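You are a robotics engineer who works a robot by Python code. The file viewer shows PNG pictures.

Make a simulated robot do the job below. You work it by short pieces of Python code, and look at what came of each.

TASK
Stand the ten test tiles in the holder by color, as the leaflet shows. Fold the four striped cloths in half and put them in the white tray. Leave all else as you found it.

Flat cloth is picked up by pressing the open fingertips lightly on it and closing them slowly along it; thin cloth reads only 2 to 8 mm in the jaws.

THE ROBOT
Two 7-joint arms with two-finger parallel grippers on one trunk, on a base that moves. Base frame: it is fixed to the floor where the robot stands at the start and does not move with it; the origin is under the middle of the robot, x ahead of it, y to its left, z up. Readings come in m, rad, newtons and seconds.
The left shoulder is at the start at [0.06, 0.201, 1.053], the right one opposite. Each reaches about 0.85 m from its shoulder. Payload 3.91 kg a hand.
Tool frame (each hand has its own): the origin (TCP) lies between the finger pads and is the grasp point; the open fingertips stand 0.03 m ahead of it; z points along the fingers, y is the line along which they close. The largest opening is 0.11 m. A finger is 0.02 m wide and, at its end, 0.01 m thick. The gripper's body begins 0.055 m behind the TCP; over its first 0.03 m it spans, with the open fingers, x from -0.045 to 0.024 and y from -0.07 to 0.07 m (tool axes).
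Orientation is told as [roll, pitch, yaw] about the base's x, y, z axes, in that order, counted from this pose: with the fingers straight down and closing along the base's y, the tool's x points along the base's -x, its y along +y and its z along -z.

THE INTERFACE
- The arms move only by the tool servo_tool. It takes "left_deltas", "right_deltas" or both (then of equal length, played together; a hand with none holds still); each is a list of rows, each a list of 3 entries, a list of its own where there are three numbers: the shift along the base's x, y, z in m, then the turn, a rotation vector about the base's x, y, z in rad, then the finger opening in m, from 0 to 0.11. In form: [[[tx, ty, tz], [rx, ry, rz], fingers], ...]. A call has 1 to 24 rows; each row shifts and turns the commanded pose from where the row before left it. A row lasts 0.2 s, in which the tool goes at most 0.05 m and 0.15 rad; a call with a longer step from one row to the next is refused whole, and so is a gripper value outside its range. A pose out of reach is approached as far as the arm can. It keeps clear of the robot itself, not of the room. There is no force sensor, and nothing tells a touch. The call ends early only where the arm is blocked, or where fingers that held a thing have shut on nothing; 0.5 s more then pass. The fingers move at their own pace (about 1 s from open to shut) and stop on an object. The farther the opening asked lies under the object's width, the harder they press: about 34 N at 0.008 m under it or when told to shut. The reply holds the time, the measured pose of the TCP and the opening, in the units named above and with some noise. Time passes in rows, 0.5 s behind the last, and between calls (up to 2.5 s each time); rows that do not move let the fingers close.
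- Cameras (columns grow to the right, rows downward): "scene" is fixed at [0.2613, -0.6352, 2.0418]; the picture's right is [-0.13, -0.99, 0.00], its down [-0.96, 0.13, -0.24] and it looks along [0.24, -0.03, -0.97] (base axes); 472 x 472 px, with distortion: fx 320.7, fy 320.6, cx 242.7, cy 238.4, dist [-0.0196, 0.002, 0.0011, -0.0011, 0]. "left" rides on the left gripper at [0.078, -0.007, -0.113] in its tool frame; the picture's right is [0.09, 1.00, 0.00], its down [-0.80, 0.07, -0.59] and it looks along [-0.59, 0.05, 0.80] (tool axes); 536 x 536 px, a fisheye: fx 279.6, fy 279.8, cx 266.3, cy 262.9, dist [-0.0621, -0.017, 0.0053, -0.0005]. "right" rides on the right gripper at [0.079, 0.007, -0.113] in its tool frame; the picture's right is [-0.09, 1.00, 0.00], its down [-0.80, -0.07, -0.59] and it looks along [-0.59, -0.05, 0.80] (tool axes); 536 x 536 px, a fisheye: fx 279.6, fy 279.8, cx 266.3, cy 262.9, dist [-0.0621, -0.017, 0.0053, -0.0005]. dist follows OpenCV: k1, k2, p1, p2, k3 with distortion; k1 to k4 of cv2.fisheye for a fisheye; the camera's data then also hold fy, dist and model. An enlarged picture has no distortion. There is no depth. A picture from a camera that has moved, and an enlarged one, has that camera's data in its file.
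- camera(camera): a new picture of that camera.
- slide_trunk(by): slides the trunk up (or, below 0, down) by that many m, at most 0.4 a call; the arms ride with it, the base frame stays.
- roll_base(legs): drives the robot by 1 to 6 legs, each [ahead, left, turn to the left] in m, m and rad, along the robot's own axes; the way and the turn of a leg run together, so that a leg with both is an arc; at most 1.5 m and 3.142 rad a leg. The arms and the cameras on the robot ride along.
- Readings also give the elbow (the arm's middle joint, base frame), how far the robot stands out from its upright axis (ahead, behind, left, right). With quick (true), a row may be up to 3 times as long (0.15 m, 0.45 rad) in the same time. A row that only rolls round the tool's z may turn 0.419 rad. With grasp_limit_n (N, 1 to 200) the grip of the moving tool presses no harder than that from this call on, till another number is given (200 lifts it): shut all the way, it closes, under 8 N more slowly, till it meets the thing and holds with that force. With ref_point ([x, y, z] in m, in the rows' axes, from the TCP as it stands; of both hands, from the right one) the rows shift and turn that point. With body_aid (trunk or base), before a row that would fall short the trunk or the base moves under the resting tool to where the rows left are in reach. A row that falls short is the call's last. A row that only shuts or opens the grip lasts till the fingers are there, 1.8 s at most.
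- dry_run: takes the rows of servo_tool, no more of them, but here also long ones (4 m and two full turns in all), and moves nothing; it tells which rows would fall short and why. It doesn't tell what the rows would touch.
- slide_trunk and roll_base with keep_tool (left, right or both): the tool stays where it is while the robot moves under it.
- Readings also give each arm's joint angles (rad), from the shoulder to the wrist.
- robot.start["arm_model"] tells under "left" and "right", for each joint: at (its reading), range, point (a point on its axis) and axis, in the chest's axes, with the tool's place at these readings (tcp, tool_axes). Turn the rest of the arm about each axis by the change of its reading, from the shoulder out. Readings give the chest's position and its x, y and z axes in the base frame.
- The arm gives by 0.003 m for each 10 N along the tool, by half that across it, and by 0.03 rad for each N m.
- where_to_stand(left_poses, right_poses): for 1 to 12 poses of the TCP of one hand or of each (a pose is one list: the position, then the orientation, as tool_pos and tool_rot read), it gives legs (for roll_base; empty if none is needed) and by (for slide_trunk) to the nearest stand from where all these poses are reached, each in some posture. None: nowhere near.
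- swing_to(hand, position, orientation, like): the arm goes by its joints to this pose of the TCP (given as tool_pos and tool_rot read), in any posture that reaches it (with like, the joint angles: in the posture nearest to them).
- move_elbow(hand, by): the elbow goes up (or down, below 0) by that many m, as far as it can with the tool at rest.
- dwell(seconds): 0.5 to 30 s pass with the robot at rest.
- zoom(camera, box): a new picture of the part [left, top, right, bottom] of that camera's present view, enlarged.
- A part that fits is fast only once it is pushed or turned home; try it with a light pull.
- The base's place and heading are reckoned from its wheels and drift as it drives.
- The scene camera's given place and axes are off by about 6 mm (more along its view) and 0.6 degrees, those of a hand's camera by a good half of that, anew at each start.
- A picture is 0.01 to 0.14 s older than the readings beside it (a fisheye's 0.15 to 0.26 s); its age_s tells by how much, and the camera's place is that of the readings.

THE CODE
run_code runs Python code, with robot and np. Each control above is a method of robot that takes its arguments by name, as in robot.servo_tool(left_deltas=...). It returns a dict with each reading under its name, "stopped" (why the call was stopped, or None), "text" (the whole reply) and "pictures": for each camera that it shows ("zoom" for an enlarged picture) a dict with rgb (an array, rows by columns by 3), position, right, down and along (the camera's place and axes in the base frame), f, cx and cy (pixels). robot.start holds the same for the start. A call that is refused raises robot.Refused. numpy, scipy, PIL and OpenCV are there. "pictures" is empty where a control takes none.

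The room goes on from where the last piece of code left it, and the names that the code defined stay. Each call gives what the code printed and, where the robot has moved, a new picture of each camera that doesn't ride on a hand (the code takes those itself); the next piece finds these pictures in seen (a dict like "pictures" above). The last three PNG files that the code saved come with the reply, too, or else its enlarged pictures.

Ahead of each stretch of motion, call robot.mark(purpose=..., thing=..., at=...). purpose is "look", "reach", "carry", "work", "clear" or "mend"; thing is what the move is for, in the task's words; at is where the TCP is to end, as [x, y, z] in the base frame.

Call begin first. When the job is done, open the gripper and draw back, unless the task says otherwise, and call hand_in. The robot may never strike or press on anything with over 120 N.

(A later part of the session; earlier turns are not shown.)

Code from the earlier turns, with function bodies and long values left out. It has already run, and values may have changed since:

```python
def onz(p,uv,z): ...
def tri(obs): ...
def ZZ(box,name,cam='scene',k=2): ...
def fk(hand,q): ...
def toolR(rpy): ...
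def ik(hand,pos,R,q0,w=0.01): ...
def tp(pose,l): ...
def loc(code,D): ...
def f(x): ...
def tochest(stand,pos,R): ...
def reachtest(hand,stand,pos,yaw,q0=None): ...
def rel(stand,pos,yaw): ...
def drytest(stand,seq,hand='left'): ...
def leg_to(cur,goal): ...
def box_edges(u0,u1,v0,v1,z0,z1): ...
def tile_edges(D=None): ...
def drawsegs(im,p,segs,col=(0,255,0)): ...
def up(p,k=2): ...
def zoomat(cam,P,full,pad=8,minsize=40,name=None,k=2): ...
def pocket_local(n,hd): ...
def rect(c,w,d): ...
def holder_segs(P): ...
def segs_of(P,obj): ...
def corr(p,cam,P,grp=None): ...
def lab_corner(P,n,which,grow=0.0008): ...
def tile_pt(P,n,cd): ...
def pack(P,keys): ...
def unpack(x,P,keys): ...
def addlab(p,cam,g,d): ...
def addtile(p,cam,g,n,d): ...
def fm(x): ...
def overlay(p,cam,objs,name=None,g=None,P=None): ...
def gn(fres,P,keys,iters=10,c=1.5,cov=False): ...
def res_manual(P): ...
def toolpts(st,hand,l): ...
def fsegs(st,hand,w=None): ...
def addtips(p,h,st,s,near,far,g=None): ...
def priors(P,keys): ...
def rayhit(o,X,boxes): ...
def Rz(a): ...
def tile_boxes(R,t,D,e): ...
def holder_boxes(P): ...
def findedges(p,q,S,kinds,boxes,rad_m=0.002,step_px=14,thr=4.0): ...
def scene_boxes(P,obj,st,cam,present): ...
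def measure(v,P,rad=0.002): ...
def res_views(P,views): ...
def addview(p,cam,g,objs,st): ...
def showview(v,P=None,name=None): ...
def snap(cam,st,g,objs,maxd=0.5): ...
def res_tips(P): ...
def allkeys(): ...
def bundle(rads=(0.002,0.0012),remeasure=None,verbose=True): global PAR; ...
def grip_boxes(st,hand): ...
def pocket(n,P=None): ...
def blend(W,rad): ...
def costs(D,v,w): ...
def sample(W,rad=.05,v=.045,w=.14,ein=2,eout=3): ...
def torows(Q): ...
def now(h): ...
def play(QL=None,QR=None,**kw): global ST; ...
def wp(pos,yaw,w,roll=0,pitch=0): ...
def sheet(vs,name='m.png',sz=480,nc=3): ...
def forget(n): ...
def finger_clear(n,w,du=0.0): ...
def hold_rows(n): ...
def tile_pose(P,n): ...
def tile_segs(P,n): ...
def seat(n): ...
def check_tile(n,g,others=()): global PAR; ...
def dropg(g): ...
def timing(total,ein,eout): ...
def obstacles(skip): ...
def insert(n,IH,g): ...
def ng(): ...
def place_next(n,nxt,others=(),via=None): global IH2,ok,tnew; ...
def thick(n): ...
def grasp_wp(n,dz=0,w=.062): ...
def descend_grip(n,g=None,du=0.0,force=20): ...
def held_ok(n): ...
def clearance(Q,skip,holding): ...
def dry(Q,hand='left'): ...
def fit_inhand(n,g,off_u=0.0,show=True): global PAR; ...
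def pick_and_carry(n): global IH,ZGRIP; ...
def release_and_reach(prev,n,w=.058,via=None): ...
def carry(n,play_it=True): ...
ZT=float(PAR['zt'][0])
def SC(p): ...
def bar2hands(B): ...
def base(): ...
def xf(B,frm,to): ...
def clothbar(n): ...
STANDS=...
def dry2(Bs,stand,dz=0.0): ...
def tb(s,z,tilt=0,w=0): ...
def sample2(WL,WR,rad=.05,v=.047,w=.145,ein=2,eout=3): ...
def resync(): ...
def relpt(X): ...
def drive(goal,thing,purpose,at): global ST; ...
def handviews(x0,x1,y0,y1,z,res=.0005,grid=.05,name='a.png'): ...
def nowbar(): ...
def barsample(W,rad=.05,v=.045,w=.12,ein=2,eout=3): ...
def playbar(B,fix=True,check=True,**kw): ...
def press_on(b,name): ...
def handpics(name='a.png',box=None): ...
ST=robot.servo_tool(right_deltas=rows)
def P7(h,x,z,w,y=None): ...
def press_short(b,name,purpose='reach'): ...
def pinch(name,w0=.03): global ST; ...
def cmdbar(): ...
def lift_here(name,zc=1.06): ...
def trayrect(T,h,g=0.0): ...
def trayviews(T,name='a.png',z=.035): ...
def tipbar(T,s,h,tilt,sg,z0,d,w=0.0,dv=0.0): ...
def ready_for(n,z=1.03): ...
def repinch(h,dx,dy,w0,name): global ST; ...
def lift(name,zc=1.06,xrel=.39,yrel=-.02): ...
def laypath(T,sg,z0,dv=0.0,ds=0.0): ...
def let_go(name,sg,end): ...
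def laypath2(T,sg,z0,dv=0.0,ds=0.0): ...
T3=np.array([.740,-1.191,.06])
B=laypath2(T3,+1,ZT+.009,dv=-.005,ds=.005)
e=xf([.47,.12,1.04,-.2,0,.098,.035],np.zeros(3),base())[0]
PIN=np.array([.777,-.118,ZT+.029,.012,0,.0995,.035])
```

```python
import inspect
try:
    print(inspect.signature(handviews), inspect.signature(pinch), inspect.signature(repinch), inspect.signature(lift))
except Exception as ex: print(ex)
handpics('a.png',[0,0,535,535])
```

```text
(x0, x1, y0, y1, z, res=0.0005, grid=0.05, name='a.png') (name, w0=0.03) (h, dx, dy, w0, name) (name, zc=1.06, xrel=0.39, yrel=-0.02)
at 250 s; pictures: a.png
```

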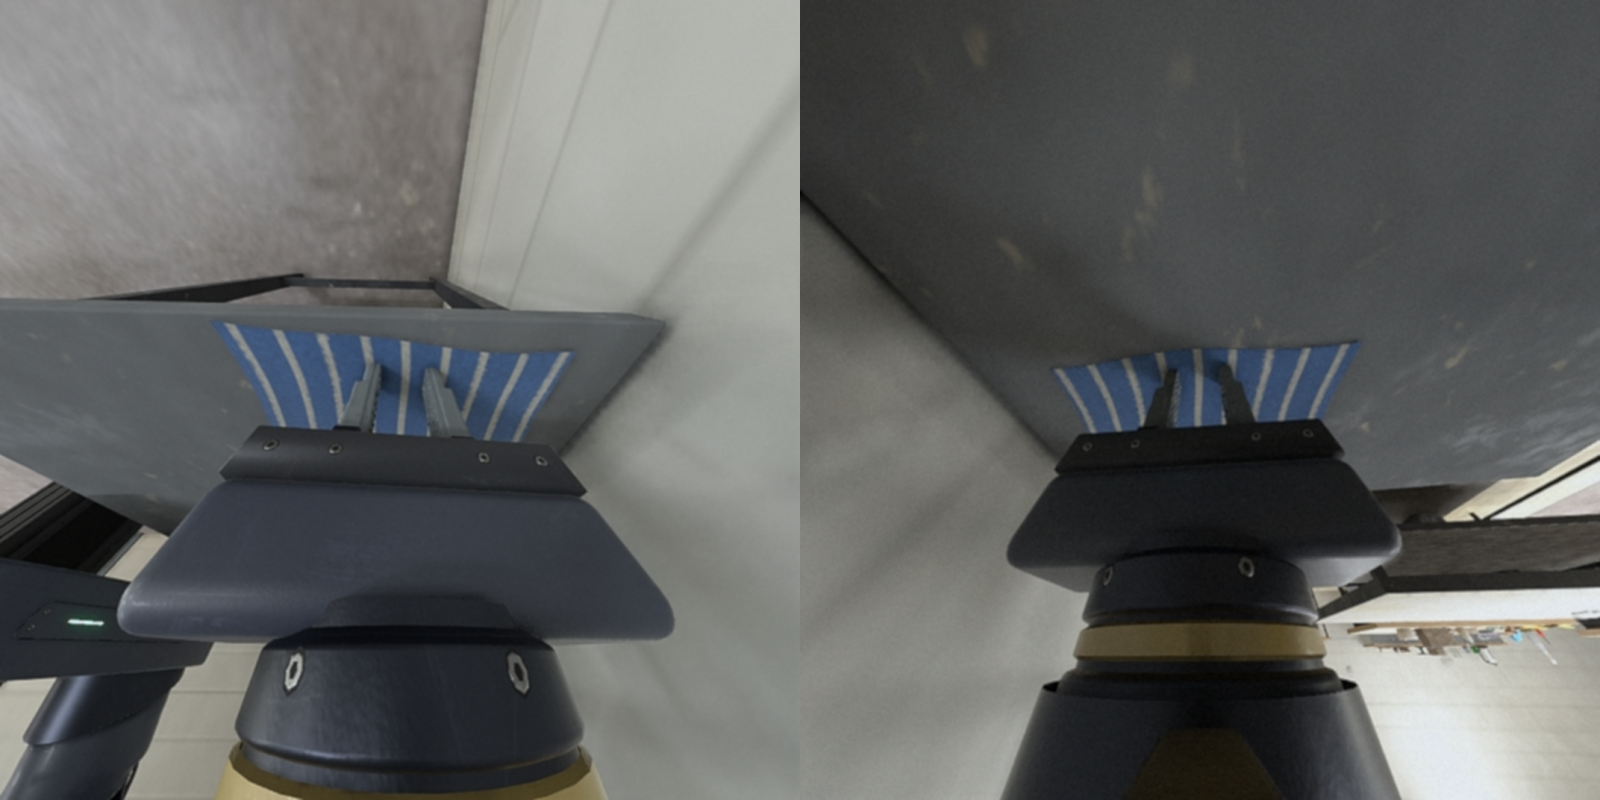

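```python
pinch('blue',.035)
handpics('a.png',[130,80,410,360])
```

```text
None 253.3 0.0023 0.0026 [0.7761, -0.0177, 0.8319] [0.7778, -0.2163, 0.8315]
at 253 s; pictures: scene, a.png
```

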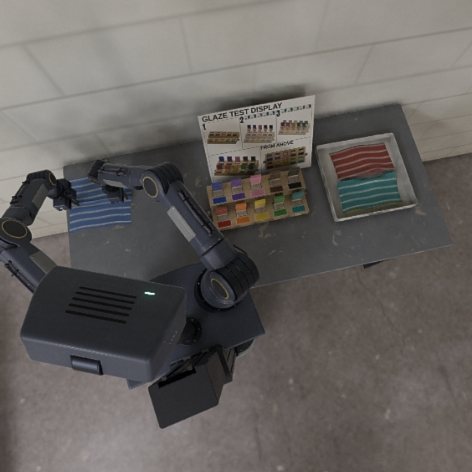

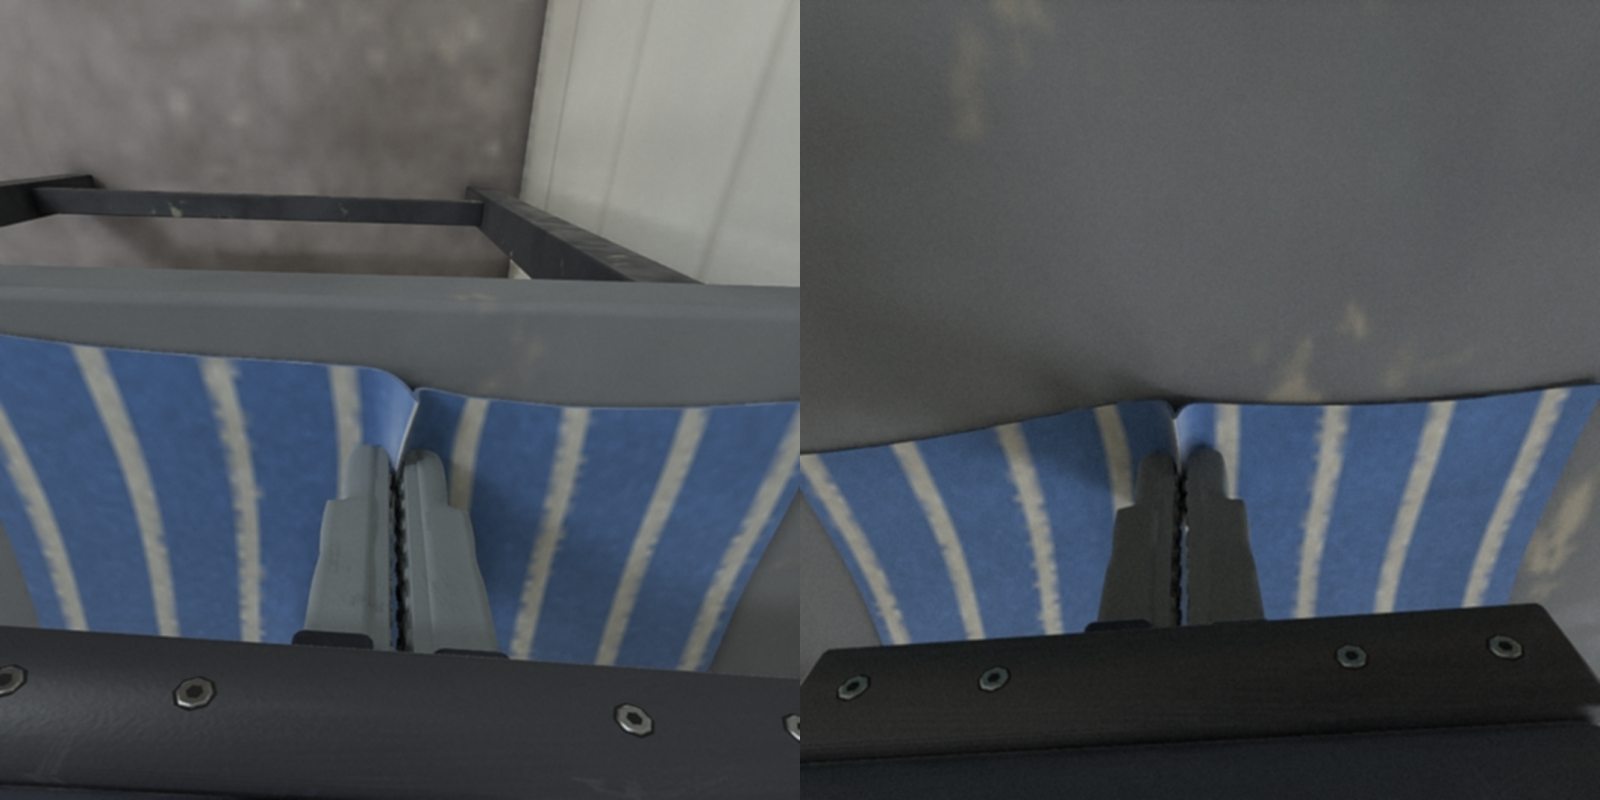

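```python
handpics('a.png',[215,195,325,305])
```

```text
at 253 s; pictures: a.png
```

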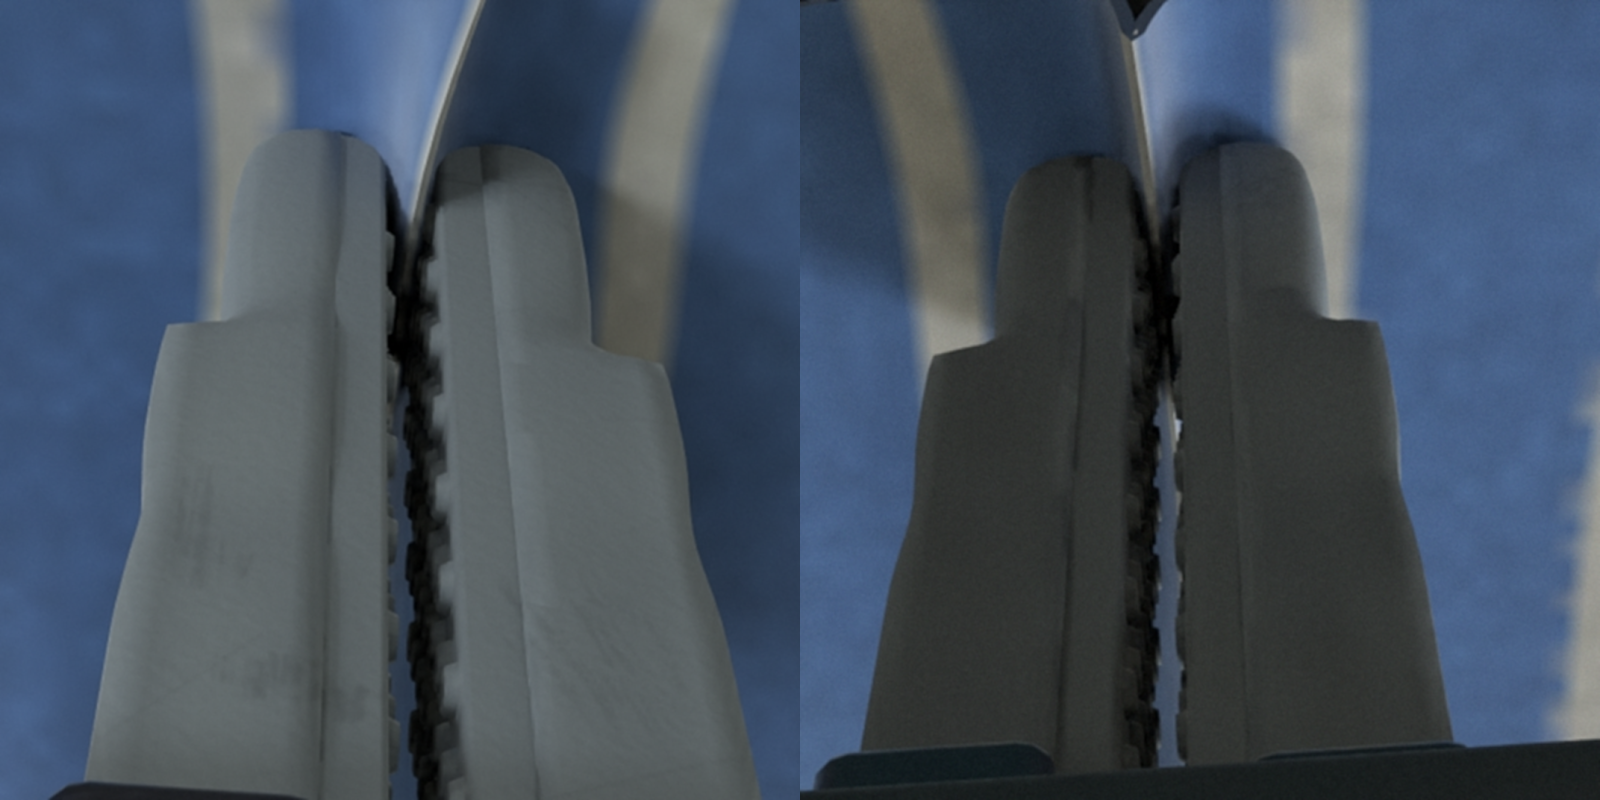

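```python
lift('blue',zc=1.075,xrel=.39,yrel=.015)
handpics('a.png',[90,50,450,410])
```

```text
left 18 rows t 257.9 pos [0.6016, -0.2366, 1.0745] rot [0.003, -0.009, -1.3] w 0.0023 err [-0.3  0.  -0.5  3.  -9.  -1.2] chest z 1.1244
right 18 rows t 257.9 pos [0.6559, -0.4284, 1.075] rot [0.004, 0.002, 1.838] w 0.0026 err [ 0.5 -0.1  0.   4.   2.  -4.8] chest z 1.1244
at 258 s; pictures: scene, a.png
```

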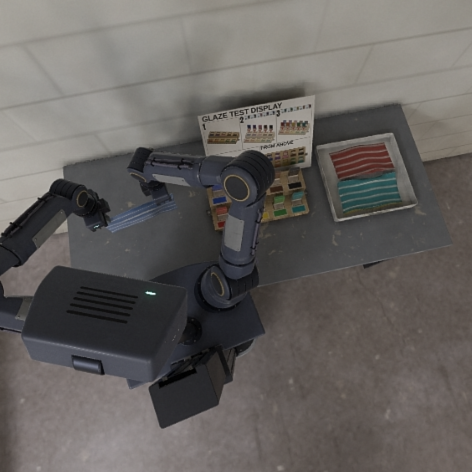

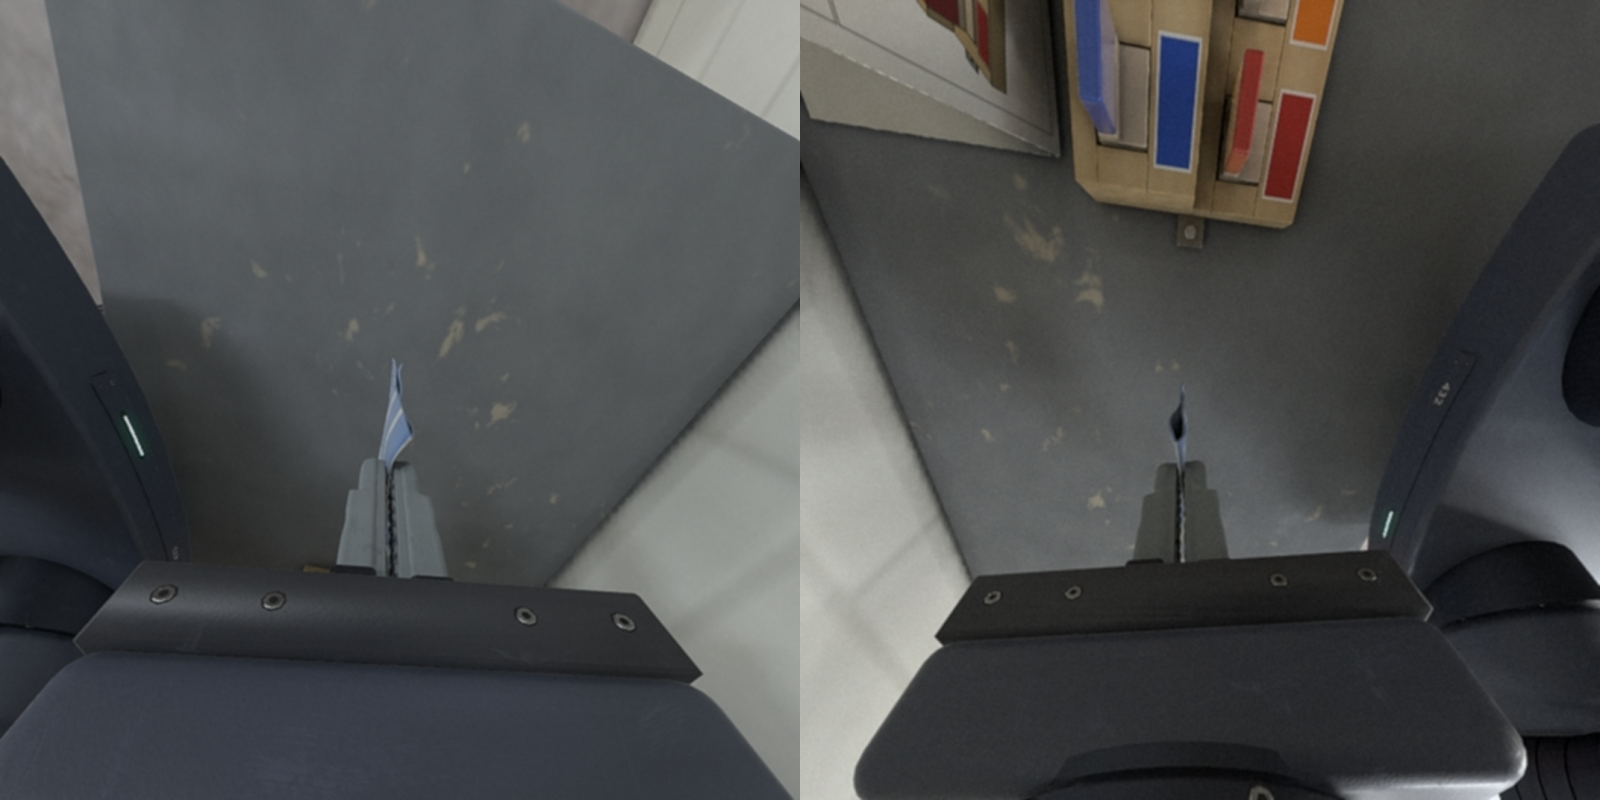

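```python
print(ST['left']['elbow'] if isinstance(ST.get('left'),dict) and 'elbow' in ST['left'] else [k for k in ST.keys()])
drive(STANDS['tray'],'blue striped cloth','carry',[.75,-1.10,.85])
print(T3)
TV=trayviews(T3)
```

```text
['stopped', 'text', 'clock', 'left_tool_pos', 'left_tool_rot', 'left_width', 'left_joint angles', 'left_elbow', 'right_tool_pos', 'right_tool_rot', 'right_width', 'right_joint angles', 'right_elbow', "left joints allow a turn about the tool's z of", "right joints allow a turn about the tool's z of", 'trunk travel left (down, up)', 'robot x, y, heading', 'stands out', 'chest position', 'chest axes', 'pictures']
drove [-0.068 -0.693 -0.242] -> [ 0.2754 -1.1221  0.021 ] None t 262.1 0.0023 0.0026
[ 0.74  -1.191  0.06 ]
at 262 s; pictures: scene, a.png
```

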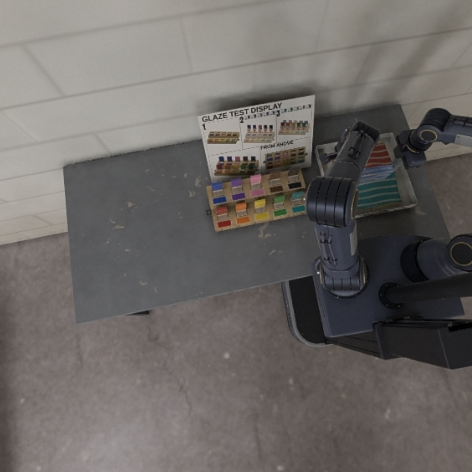

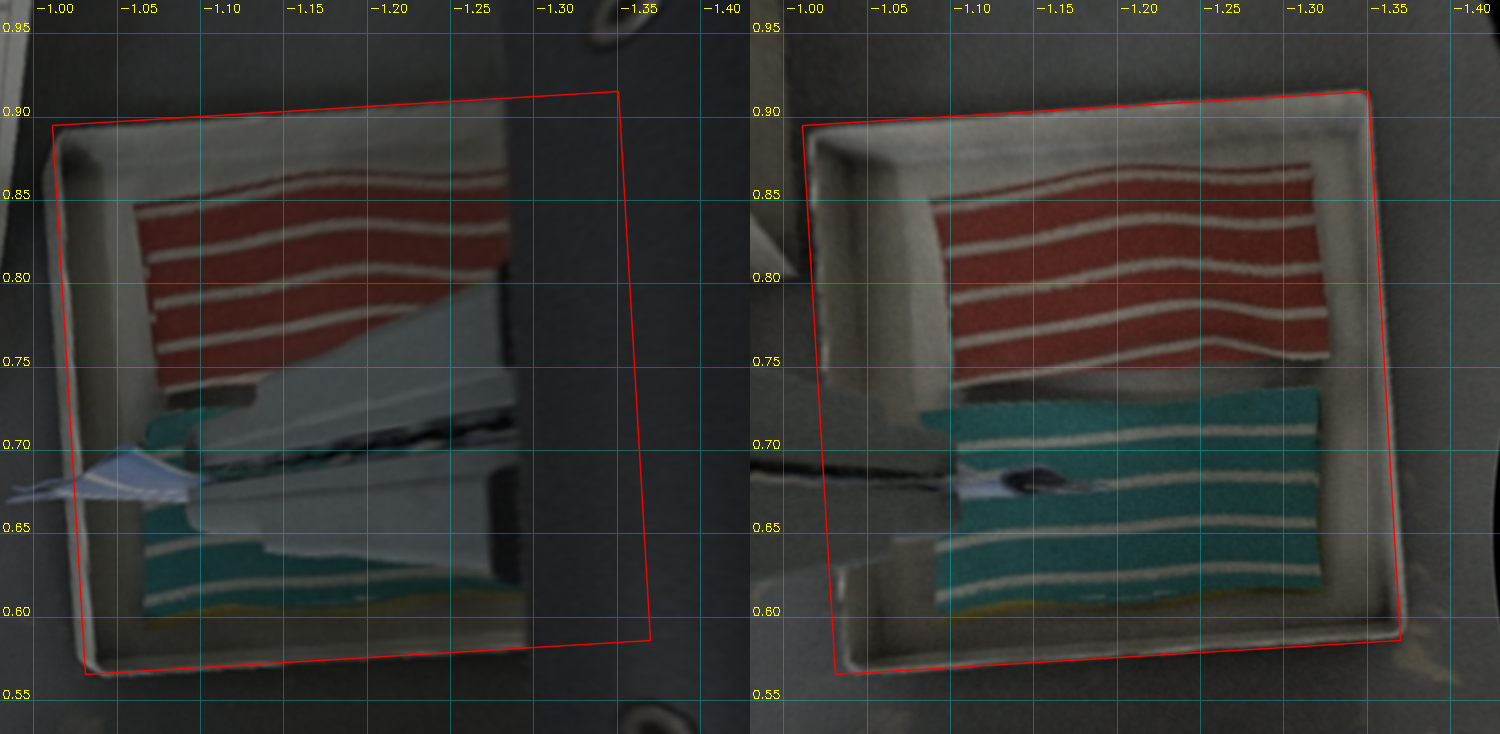

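```python
T4=np.array([.740,-1.191,.06])
B=laypath2(T4,-1,ZT+.009,dv=-.005,ds=.004); print(len(B)); assert len(B)<=25
print(np.round(np.array(B),3))
robot.mark(purpose='carry',thing='blue striped cloth',at=[float(x) for x in bar2hands(B[-1])[0][0,:3]])
playbar(B,fix=False)
handpics('a.png',[90,50,450,410]); ZZ([305,120,425,240],'b.png')
```

```text
25
[[ 0.67  -1.096  1.075  0.051 -0.001  0.1    0.   ]
 [ 0.682 -1.101  1.072  0.051 -0.001  0.1    0.   ]
 [ 0.704 -1.111  1.067  0.052 -0.001  0.1    0.   ]
 [ 0.737 -1.125  1.059  0.054 -0.001  0.1    0.   ]
 [ 0.769 -1.139  1.051  0.055 -0.001  0.1    0.   ]
 [ 0.802 -1.153  1.043  0.056 -0.     0.1    0.   ]
 [ 0.834 -1.167  1.035  0.058 -0.     0.1    0.   ]
 [ 0.865 -1.179  1.022  0.059 -0.     0.1    0.   ]
 [ 0.883 -1.187  0.992  0.06  -0.     0.1    0.   ]
 [ 0.886 -1.187  0.976  0.06  -0.     0.1    0.   ]
 [ 0.886 -1.187  0.969  0.06   0.     0.1    0.   ]
 [ 0.885 -1.187  0.96   0.06   0.     0.1    0.   ]
 [ 0.879 -1.188  0.952  0.06  -0.03   0.1    0.   ]
 [ 0.868 -1.188  0.945  0.06  -0.06   0.1    0.   ]
 [ 0.855 -1.189  0.938  0.06  -0.09   0.1    0.   ]
 [ 0.841 -1.19   0.93   0.06  -0.13   0.1    0.   ]
 [ 0.827 -1.191  0.92   0.06  -0.17   0.1    0.   ]
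 [ 0.813 -1.192  0.91   0.06  -0.21   0.1    0.   ]
 [ 0.8   -1.192  0.899  0.06  -0.25   0.1    0.   ]
 [ 0.787 -1.193  0.888  0.06  -0.29   0.1    0.   ]
 [ 0.775 -1.194  0.877  0.06  -0.33   0.1    0.   ]
 [ 0.764 -1.195  0.867  0.06  -0.36   0.1    0.   ]
 [ 0.755 -1.195  0.859  0.06  -0.385  0.1    0.   ]
 [ 0.75  -1.195  0.853  0.06  -0.4    0.1    0.   ]
 [ 0.749 -1.195  0.852  0.06  -0.4    0.1    0.   ]]
left 24 rows t 267.4 pos [0.7427, -1.0978, 0.8522] rot [0.401, -0.005, -1.517] w 0.0023 err [ 0.1 -2.  -0.3  1.  -5.  -6.2] chest z 1.1234
right 24 rows t 267.4 pos [0.7543, -1.2964, 0.8527] rot [-0.394, -0.002, 1.627] w 0.0023 err [-0.3 -1.3  0.2  6.  -2.  -3.8] chest z 1.1234
at 268 s; pictures: scene, a.png, b.png
```

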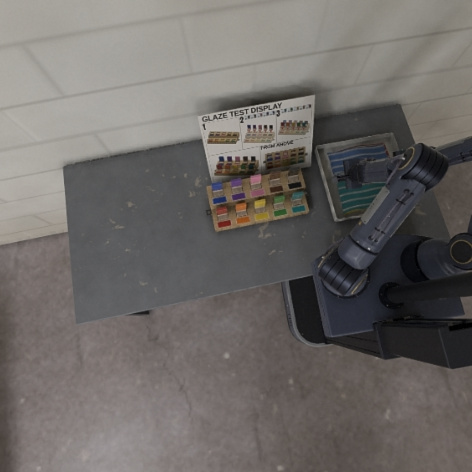

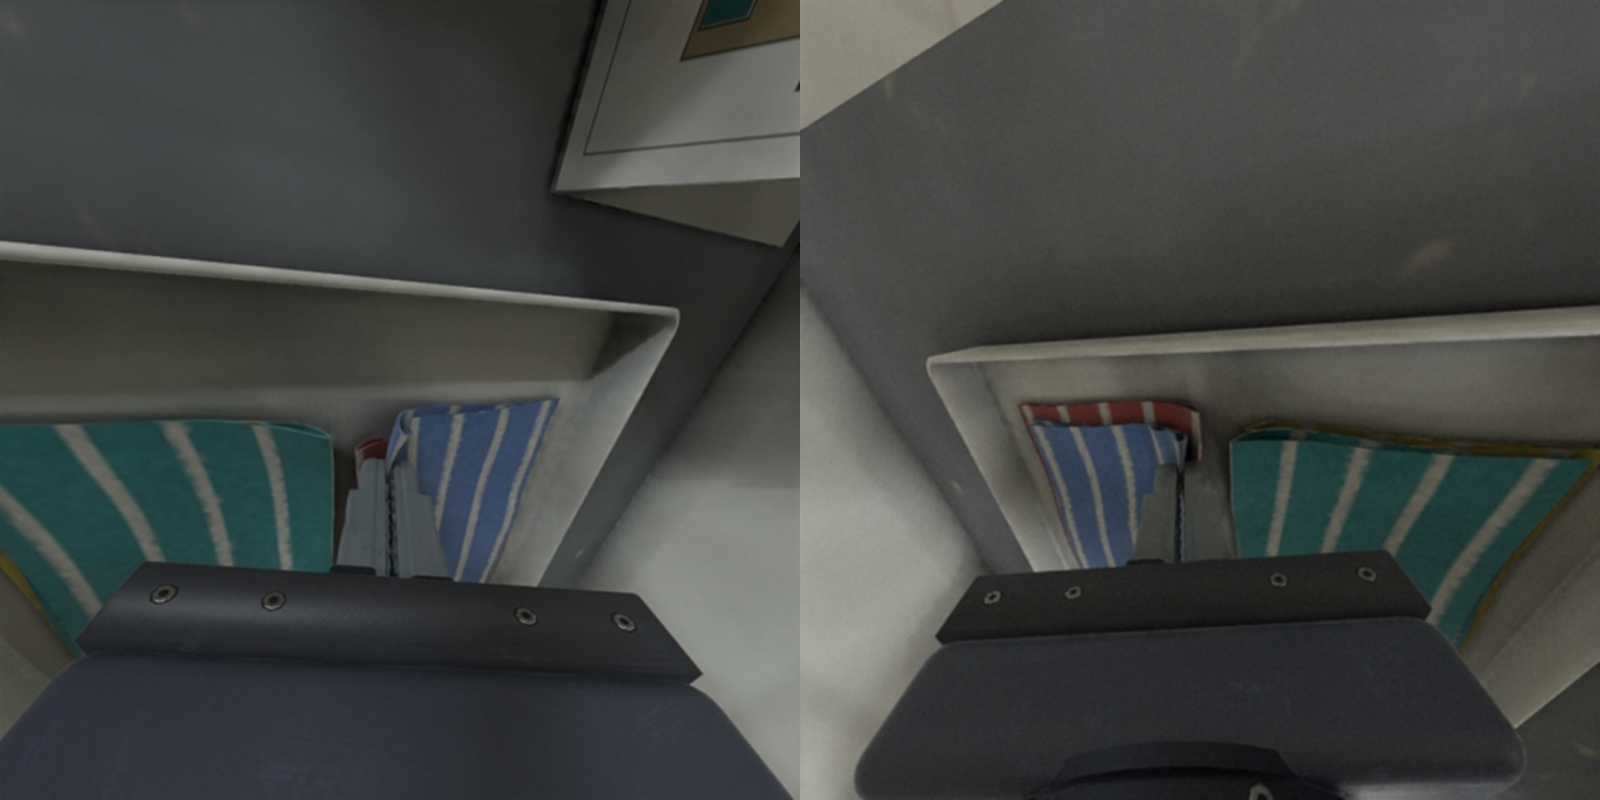

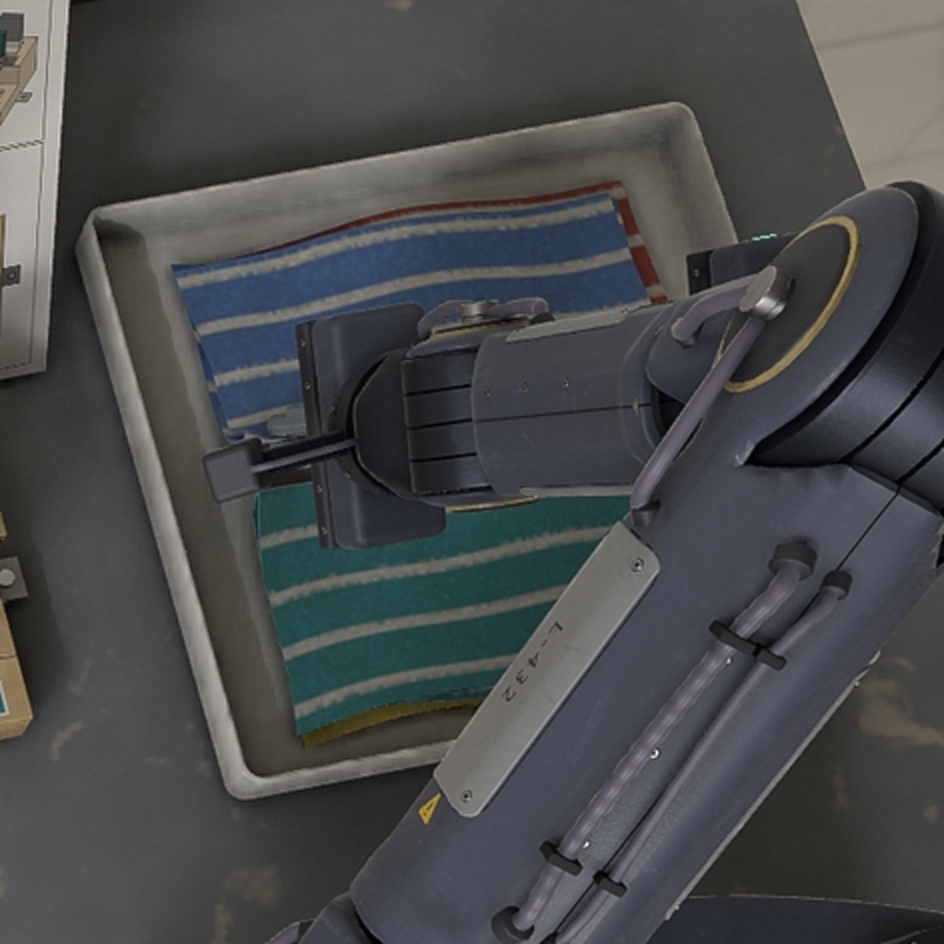

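```python
e=xf([.37,0,1.07,0,0,.11,.08],np.zeros(3),base())[0]
print(np.round(e,3))
let_go('blue',-1,e)
handpics('a.png',[60,20,480,440]); ZZ([305,120,425,240],'b.png')
```

```text
[ 0.645 -1.114  1.07   0.021  0.     0.11   0.08 ]
left 14 rows t 271.5 pos [0.6419, -1.0055, 1.0701] rot [0.005, -0.009, -1.55] w 0.0792 err [-1.1 -1.   0.1  5.  -9.  -0.2] chest z 1.124
right 14 rows t 271.5 pos [0.6479, -1.2258, 1.0707] rot [0.007, 0.003, 1.59] w 0.0792 err [ 0.3 -1.4  0.7  7.   3.  -1.8] chest z 1.124
at 272 s; pictures: scene, a.png, b.png
```

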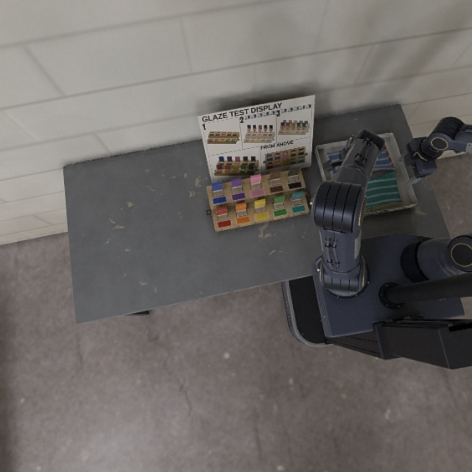

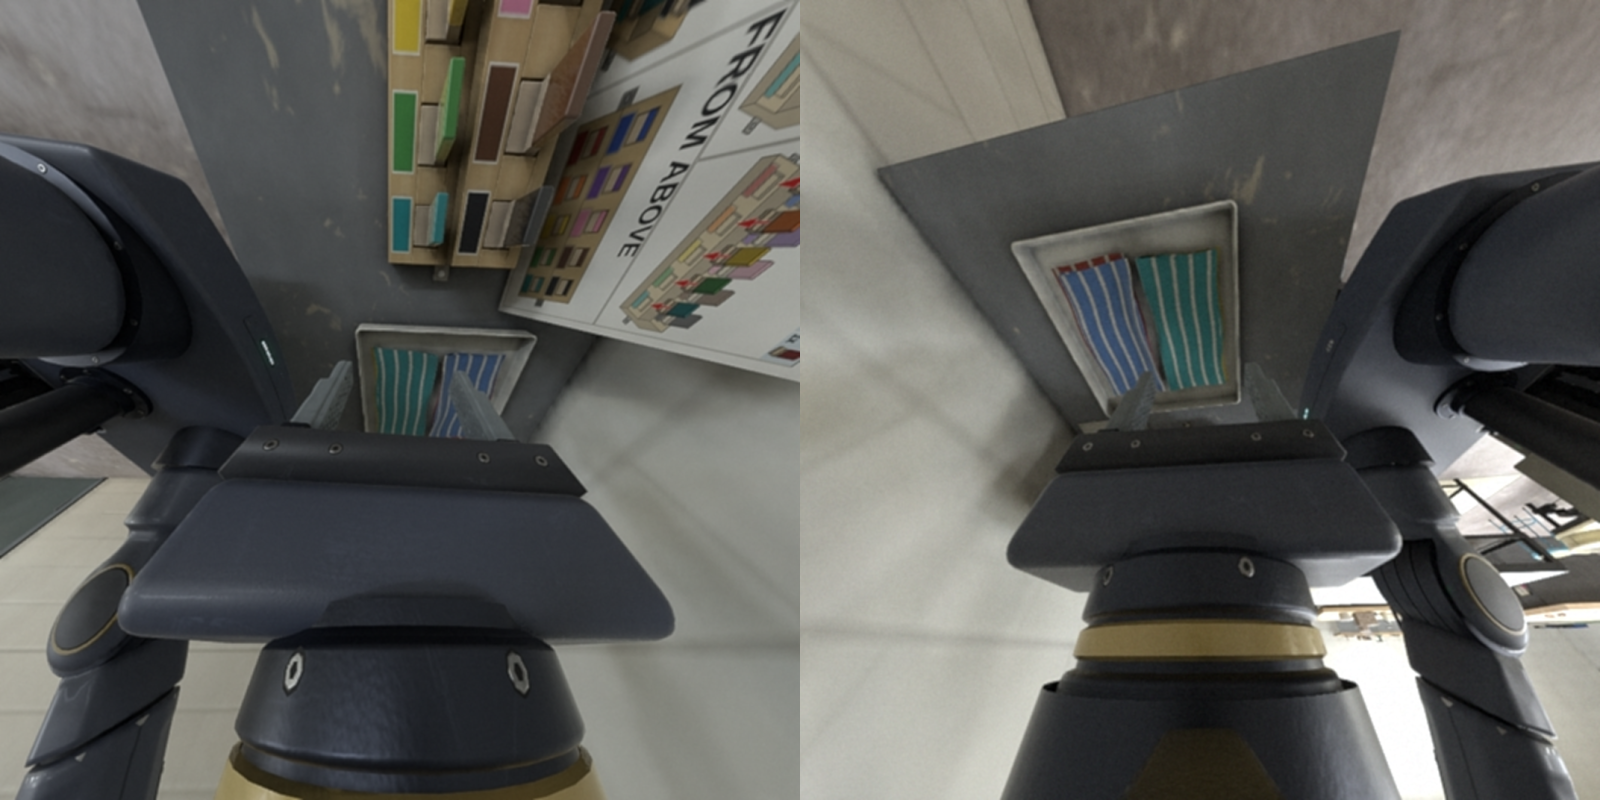

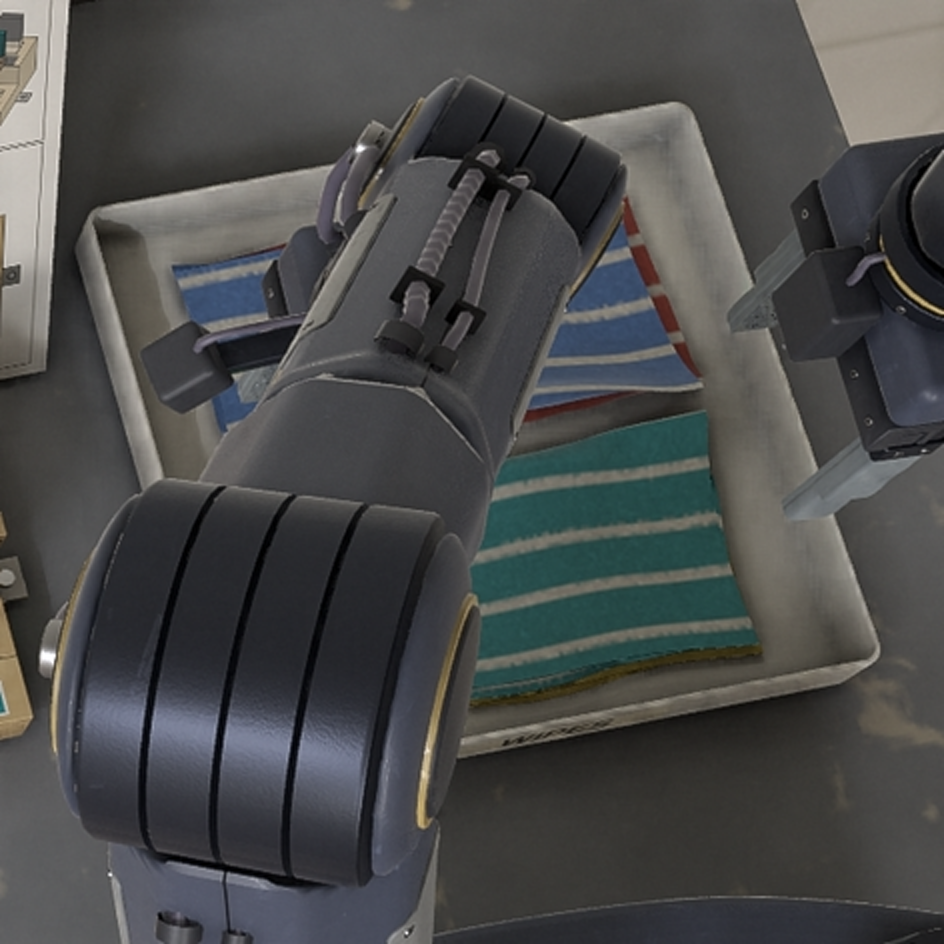

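```python
from PIL import Image
a=robot.zoom(camera='right',box=[175,115,305,245])['pictures']['zoom']['rgb']
b=robot.zoom(camera='left',box=[235,175,355,295])['pictures']['zoom']['rgb']
A=Image.fromarray(a).resize((800,800),Image.LANCZOS); Bm=Image.fromarray(b).resize((800,800),Image.LANCZOS)
W=Image.new('RGB',(1600,800)); W.paste(Bm,(0,0)); W.paste(A,(800,0)); W.save('a.png')
ZZ([200,150,315,265],'b.png')
ZZ([190,85,325,220],'c.png')
```

```text
at 272 s; pictures: a.png, b.png, c.png
```

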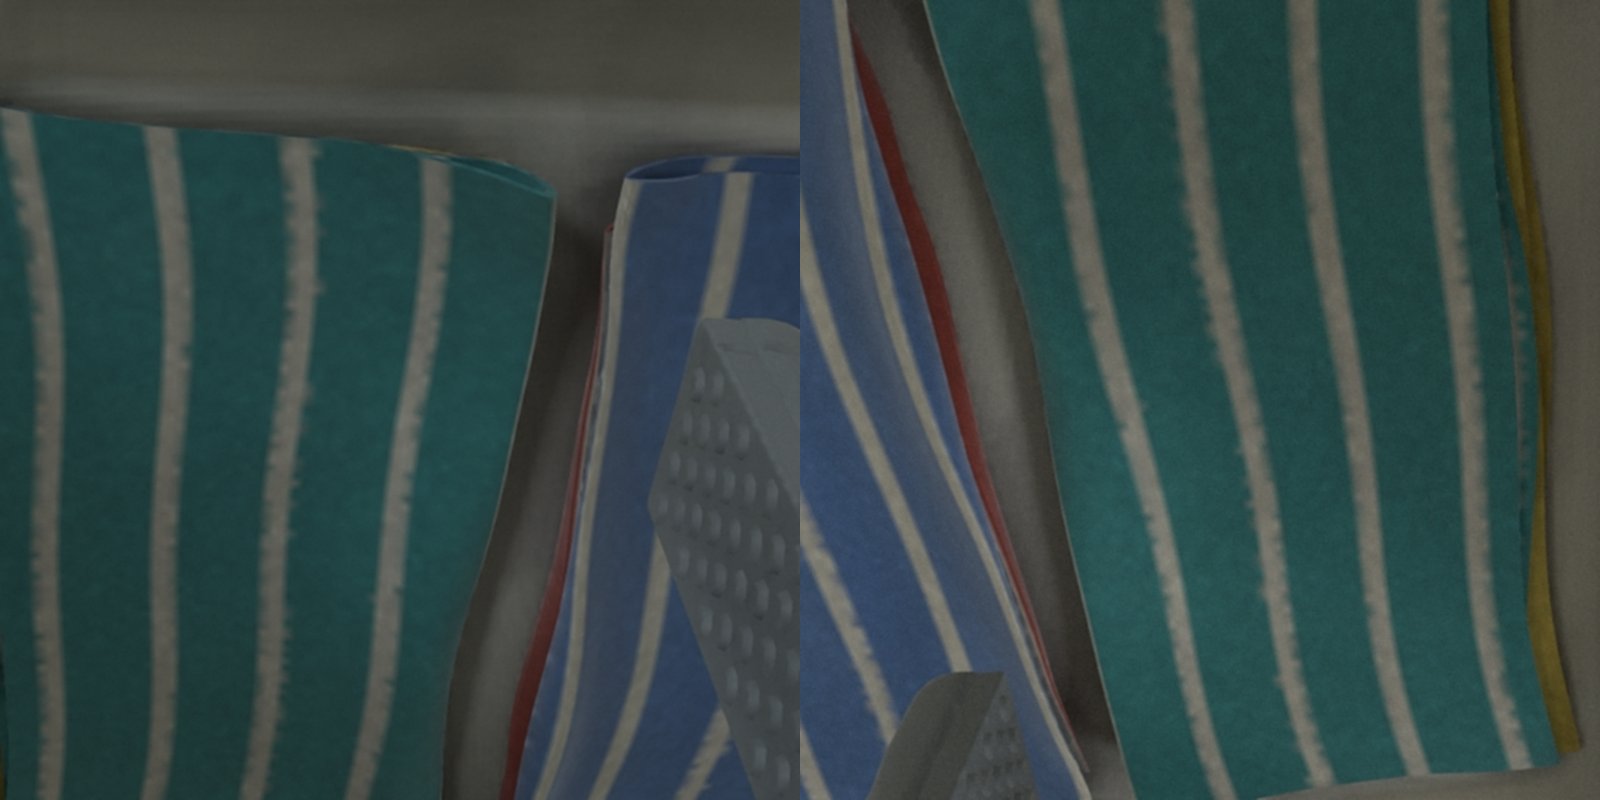

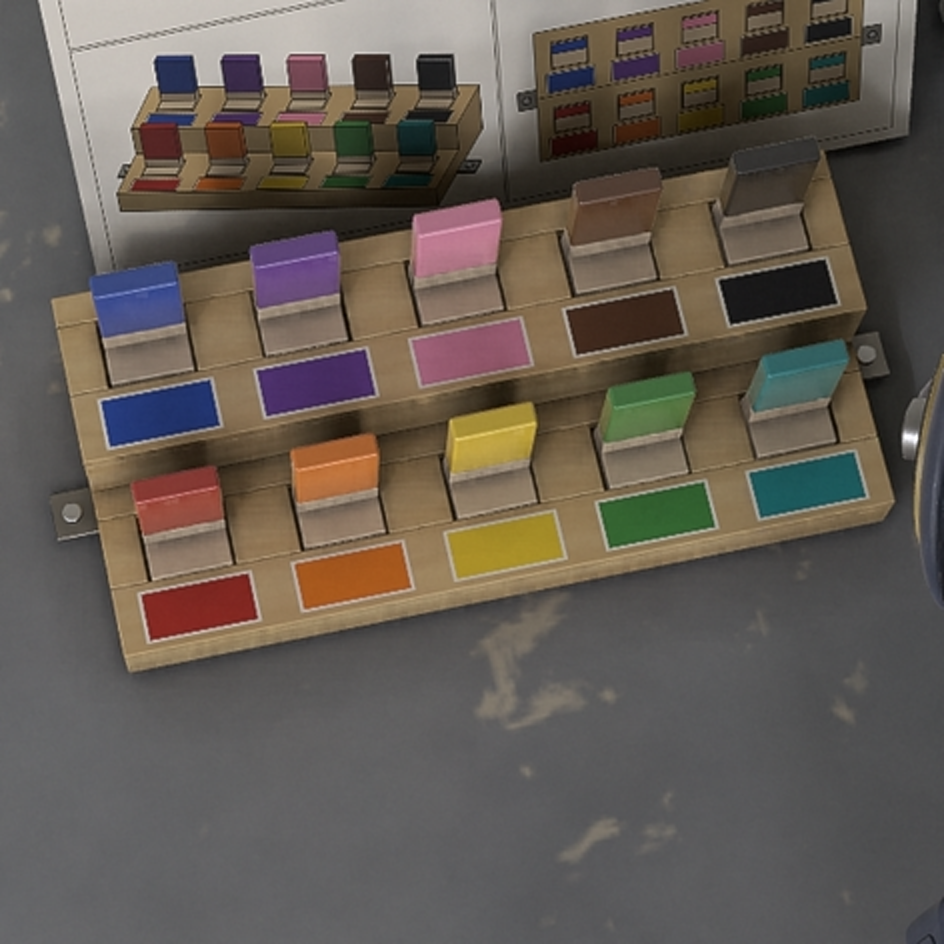

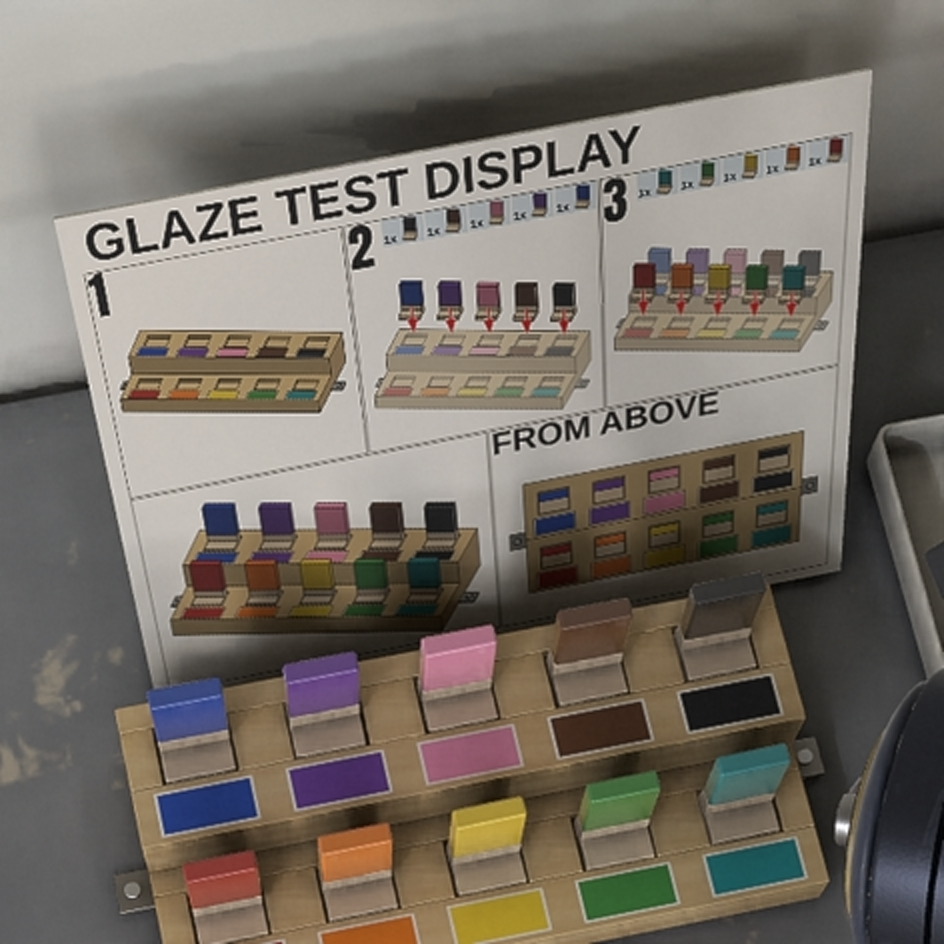

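```python
a=robot.zoom(camera='right',box=[140,120,300,280])['pictures']['zoom']['rgb']
Image.fromarray(np.clip(a.astype(float)*1.5,0,255).astype(np.uint8)).save('a.png')
a=robot.zoom(camera='right',box=[175,135,255,215])['pictures']['zoom']['rgb']
Image.fromarray(np.clip(a.astype(float)*1.5,0,255).astype(np.uint8)).save('b.png')
b=robot.zoom(camera='left',box=[260,185,360,285])['pictures']['zoom']['rgb']
Image.fromarray(np.clip(b.astype(float)*1.5,0,255).astype(np.uint8)).save('c.png')
```

```text
at 272 s; pictures: a.png, b.png, c.png
```

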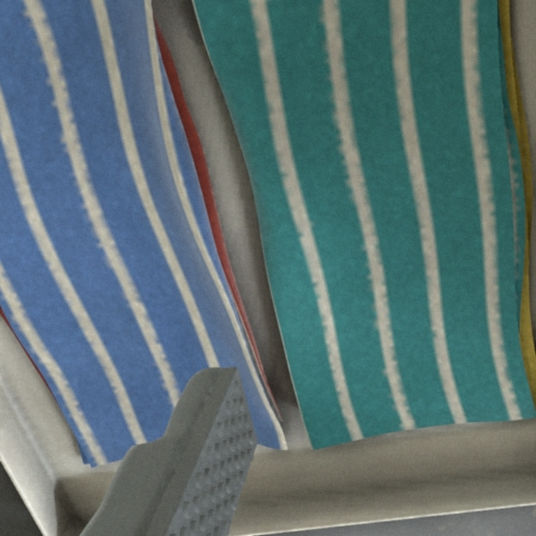

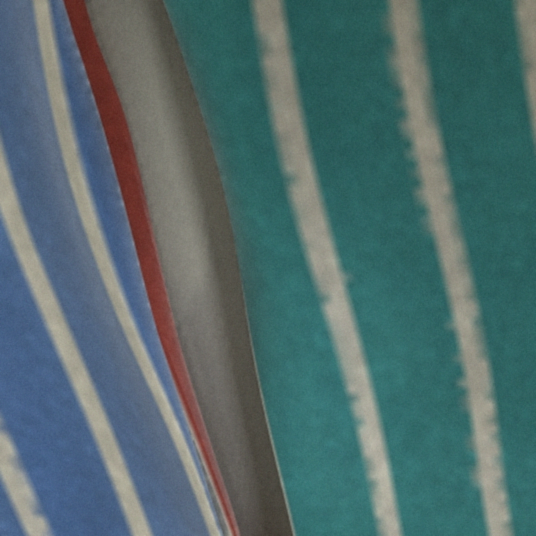

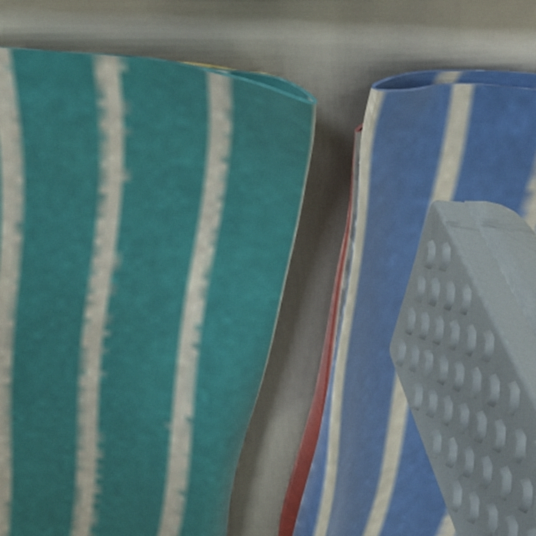

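```python
a=robot.zoom(camera='right',box=[130,75,340,285])['pictures']['zoom']['rgb']
Image.fromarray(np.clip(a.astype(float)*1.5,0,255).astype(np.uint8)).resize((900,900),Image.LANCZOS).save('a.png')
a=robot.zoom(camera='right',box=[155,110,245,200])['pictures']['zoom']['rgb']
Image.fromarray(np.clip(a.astype(float)*1.5,0,255).astype(np.uint8)).resize((900,900),Image.LANCZOS).save('b.png')
b=robot.zoom(camera='left',box=[290,185,370,265])['pictures']['zoom']['rgb']
Image.fromarray(np.clip(b.astype(float)*1.5,0,255).astype(np.uint8)).resize((900,900),Image.LANCZOS).save('c.png')
```

```text
at 272 s; pictures: a.png, b.png, c.png
```

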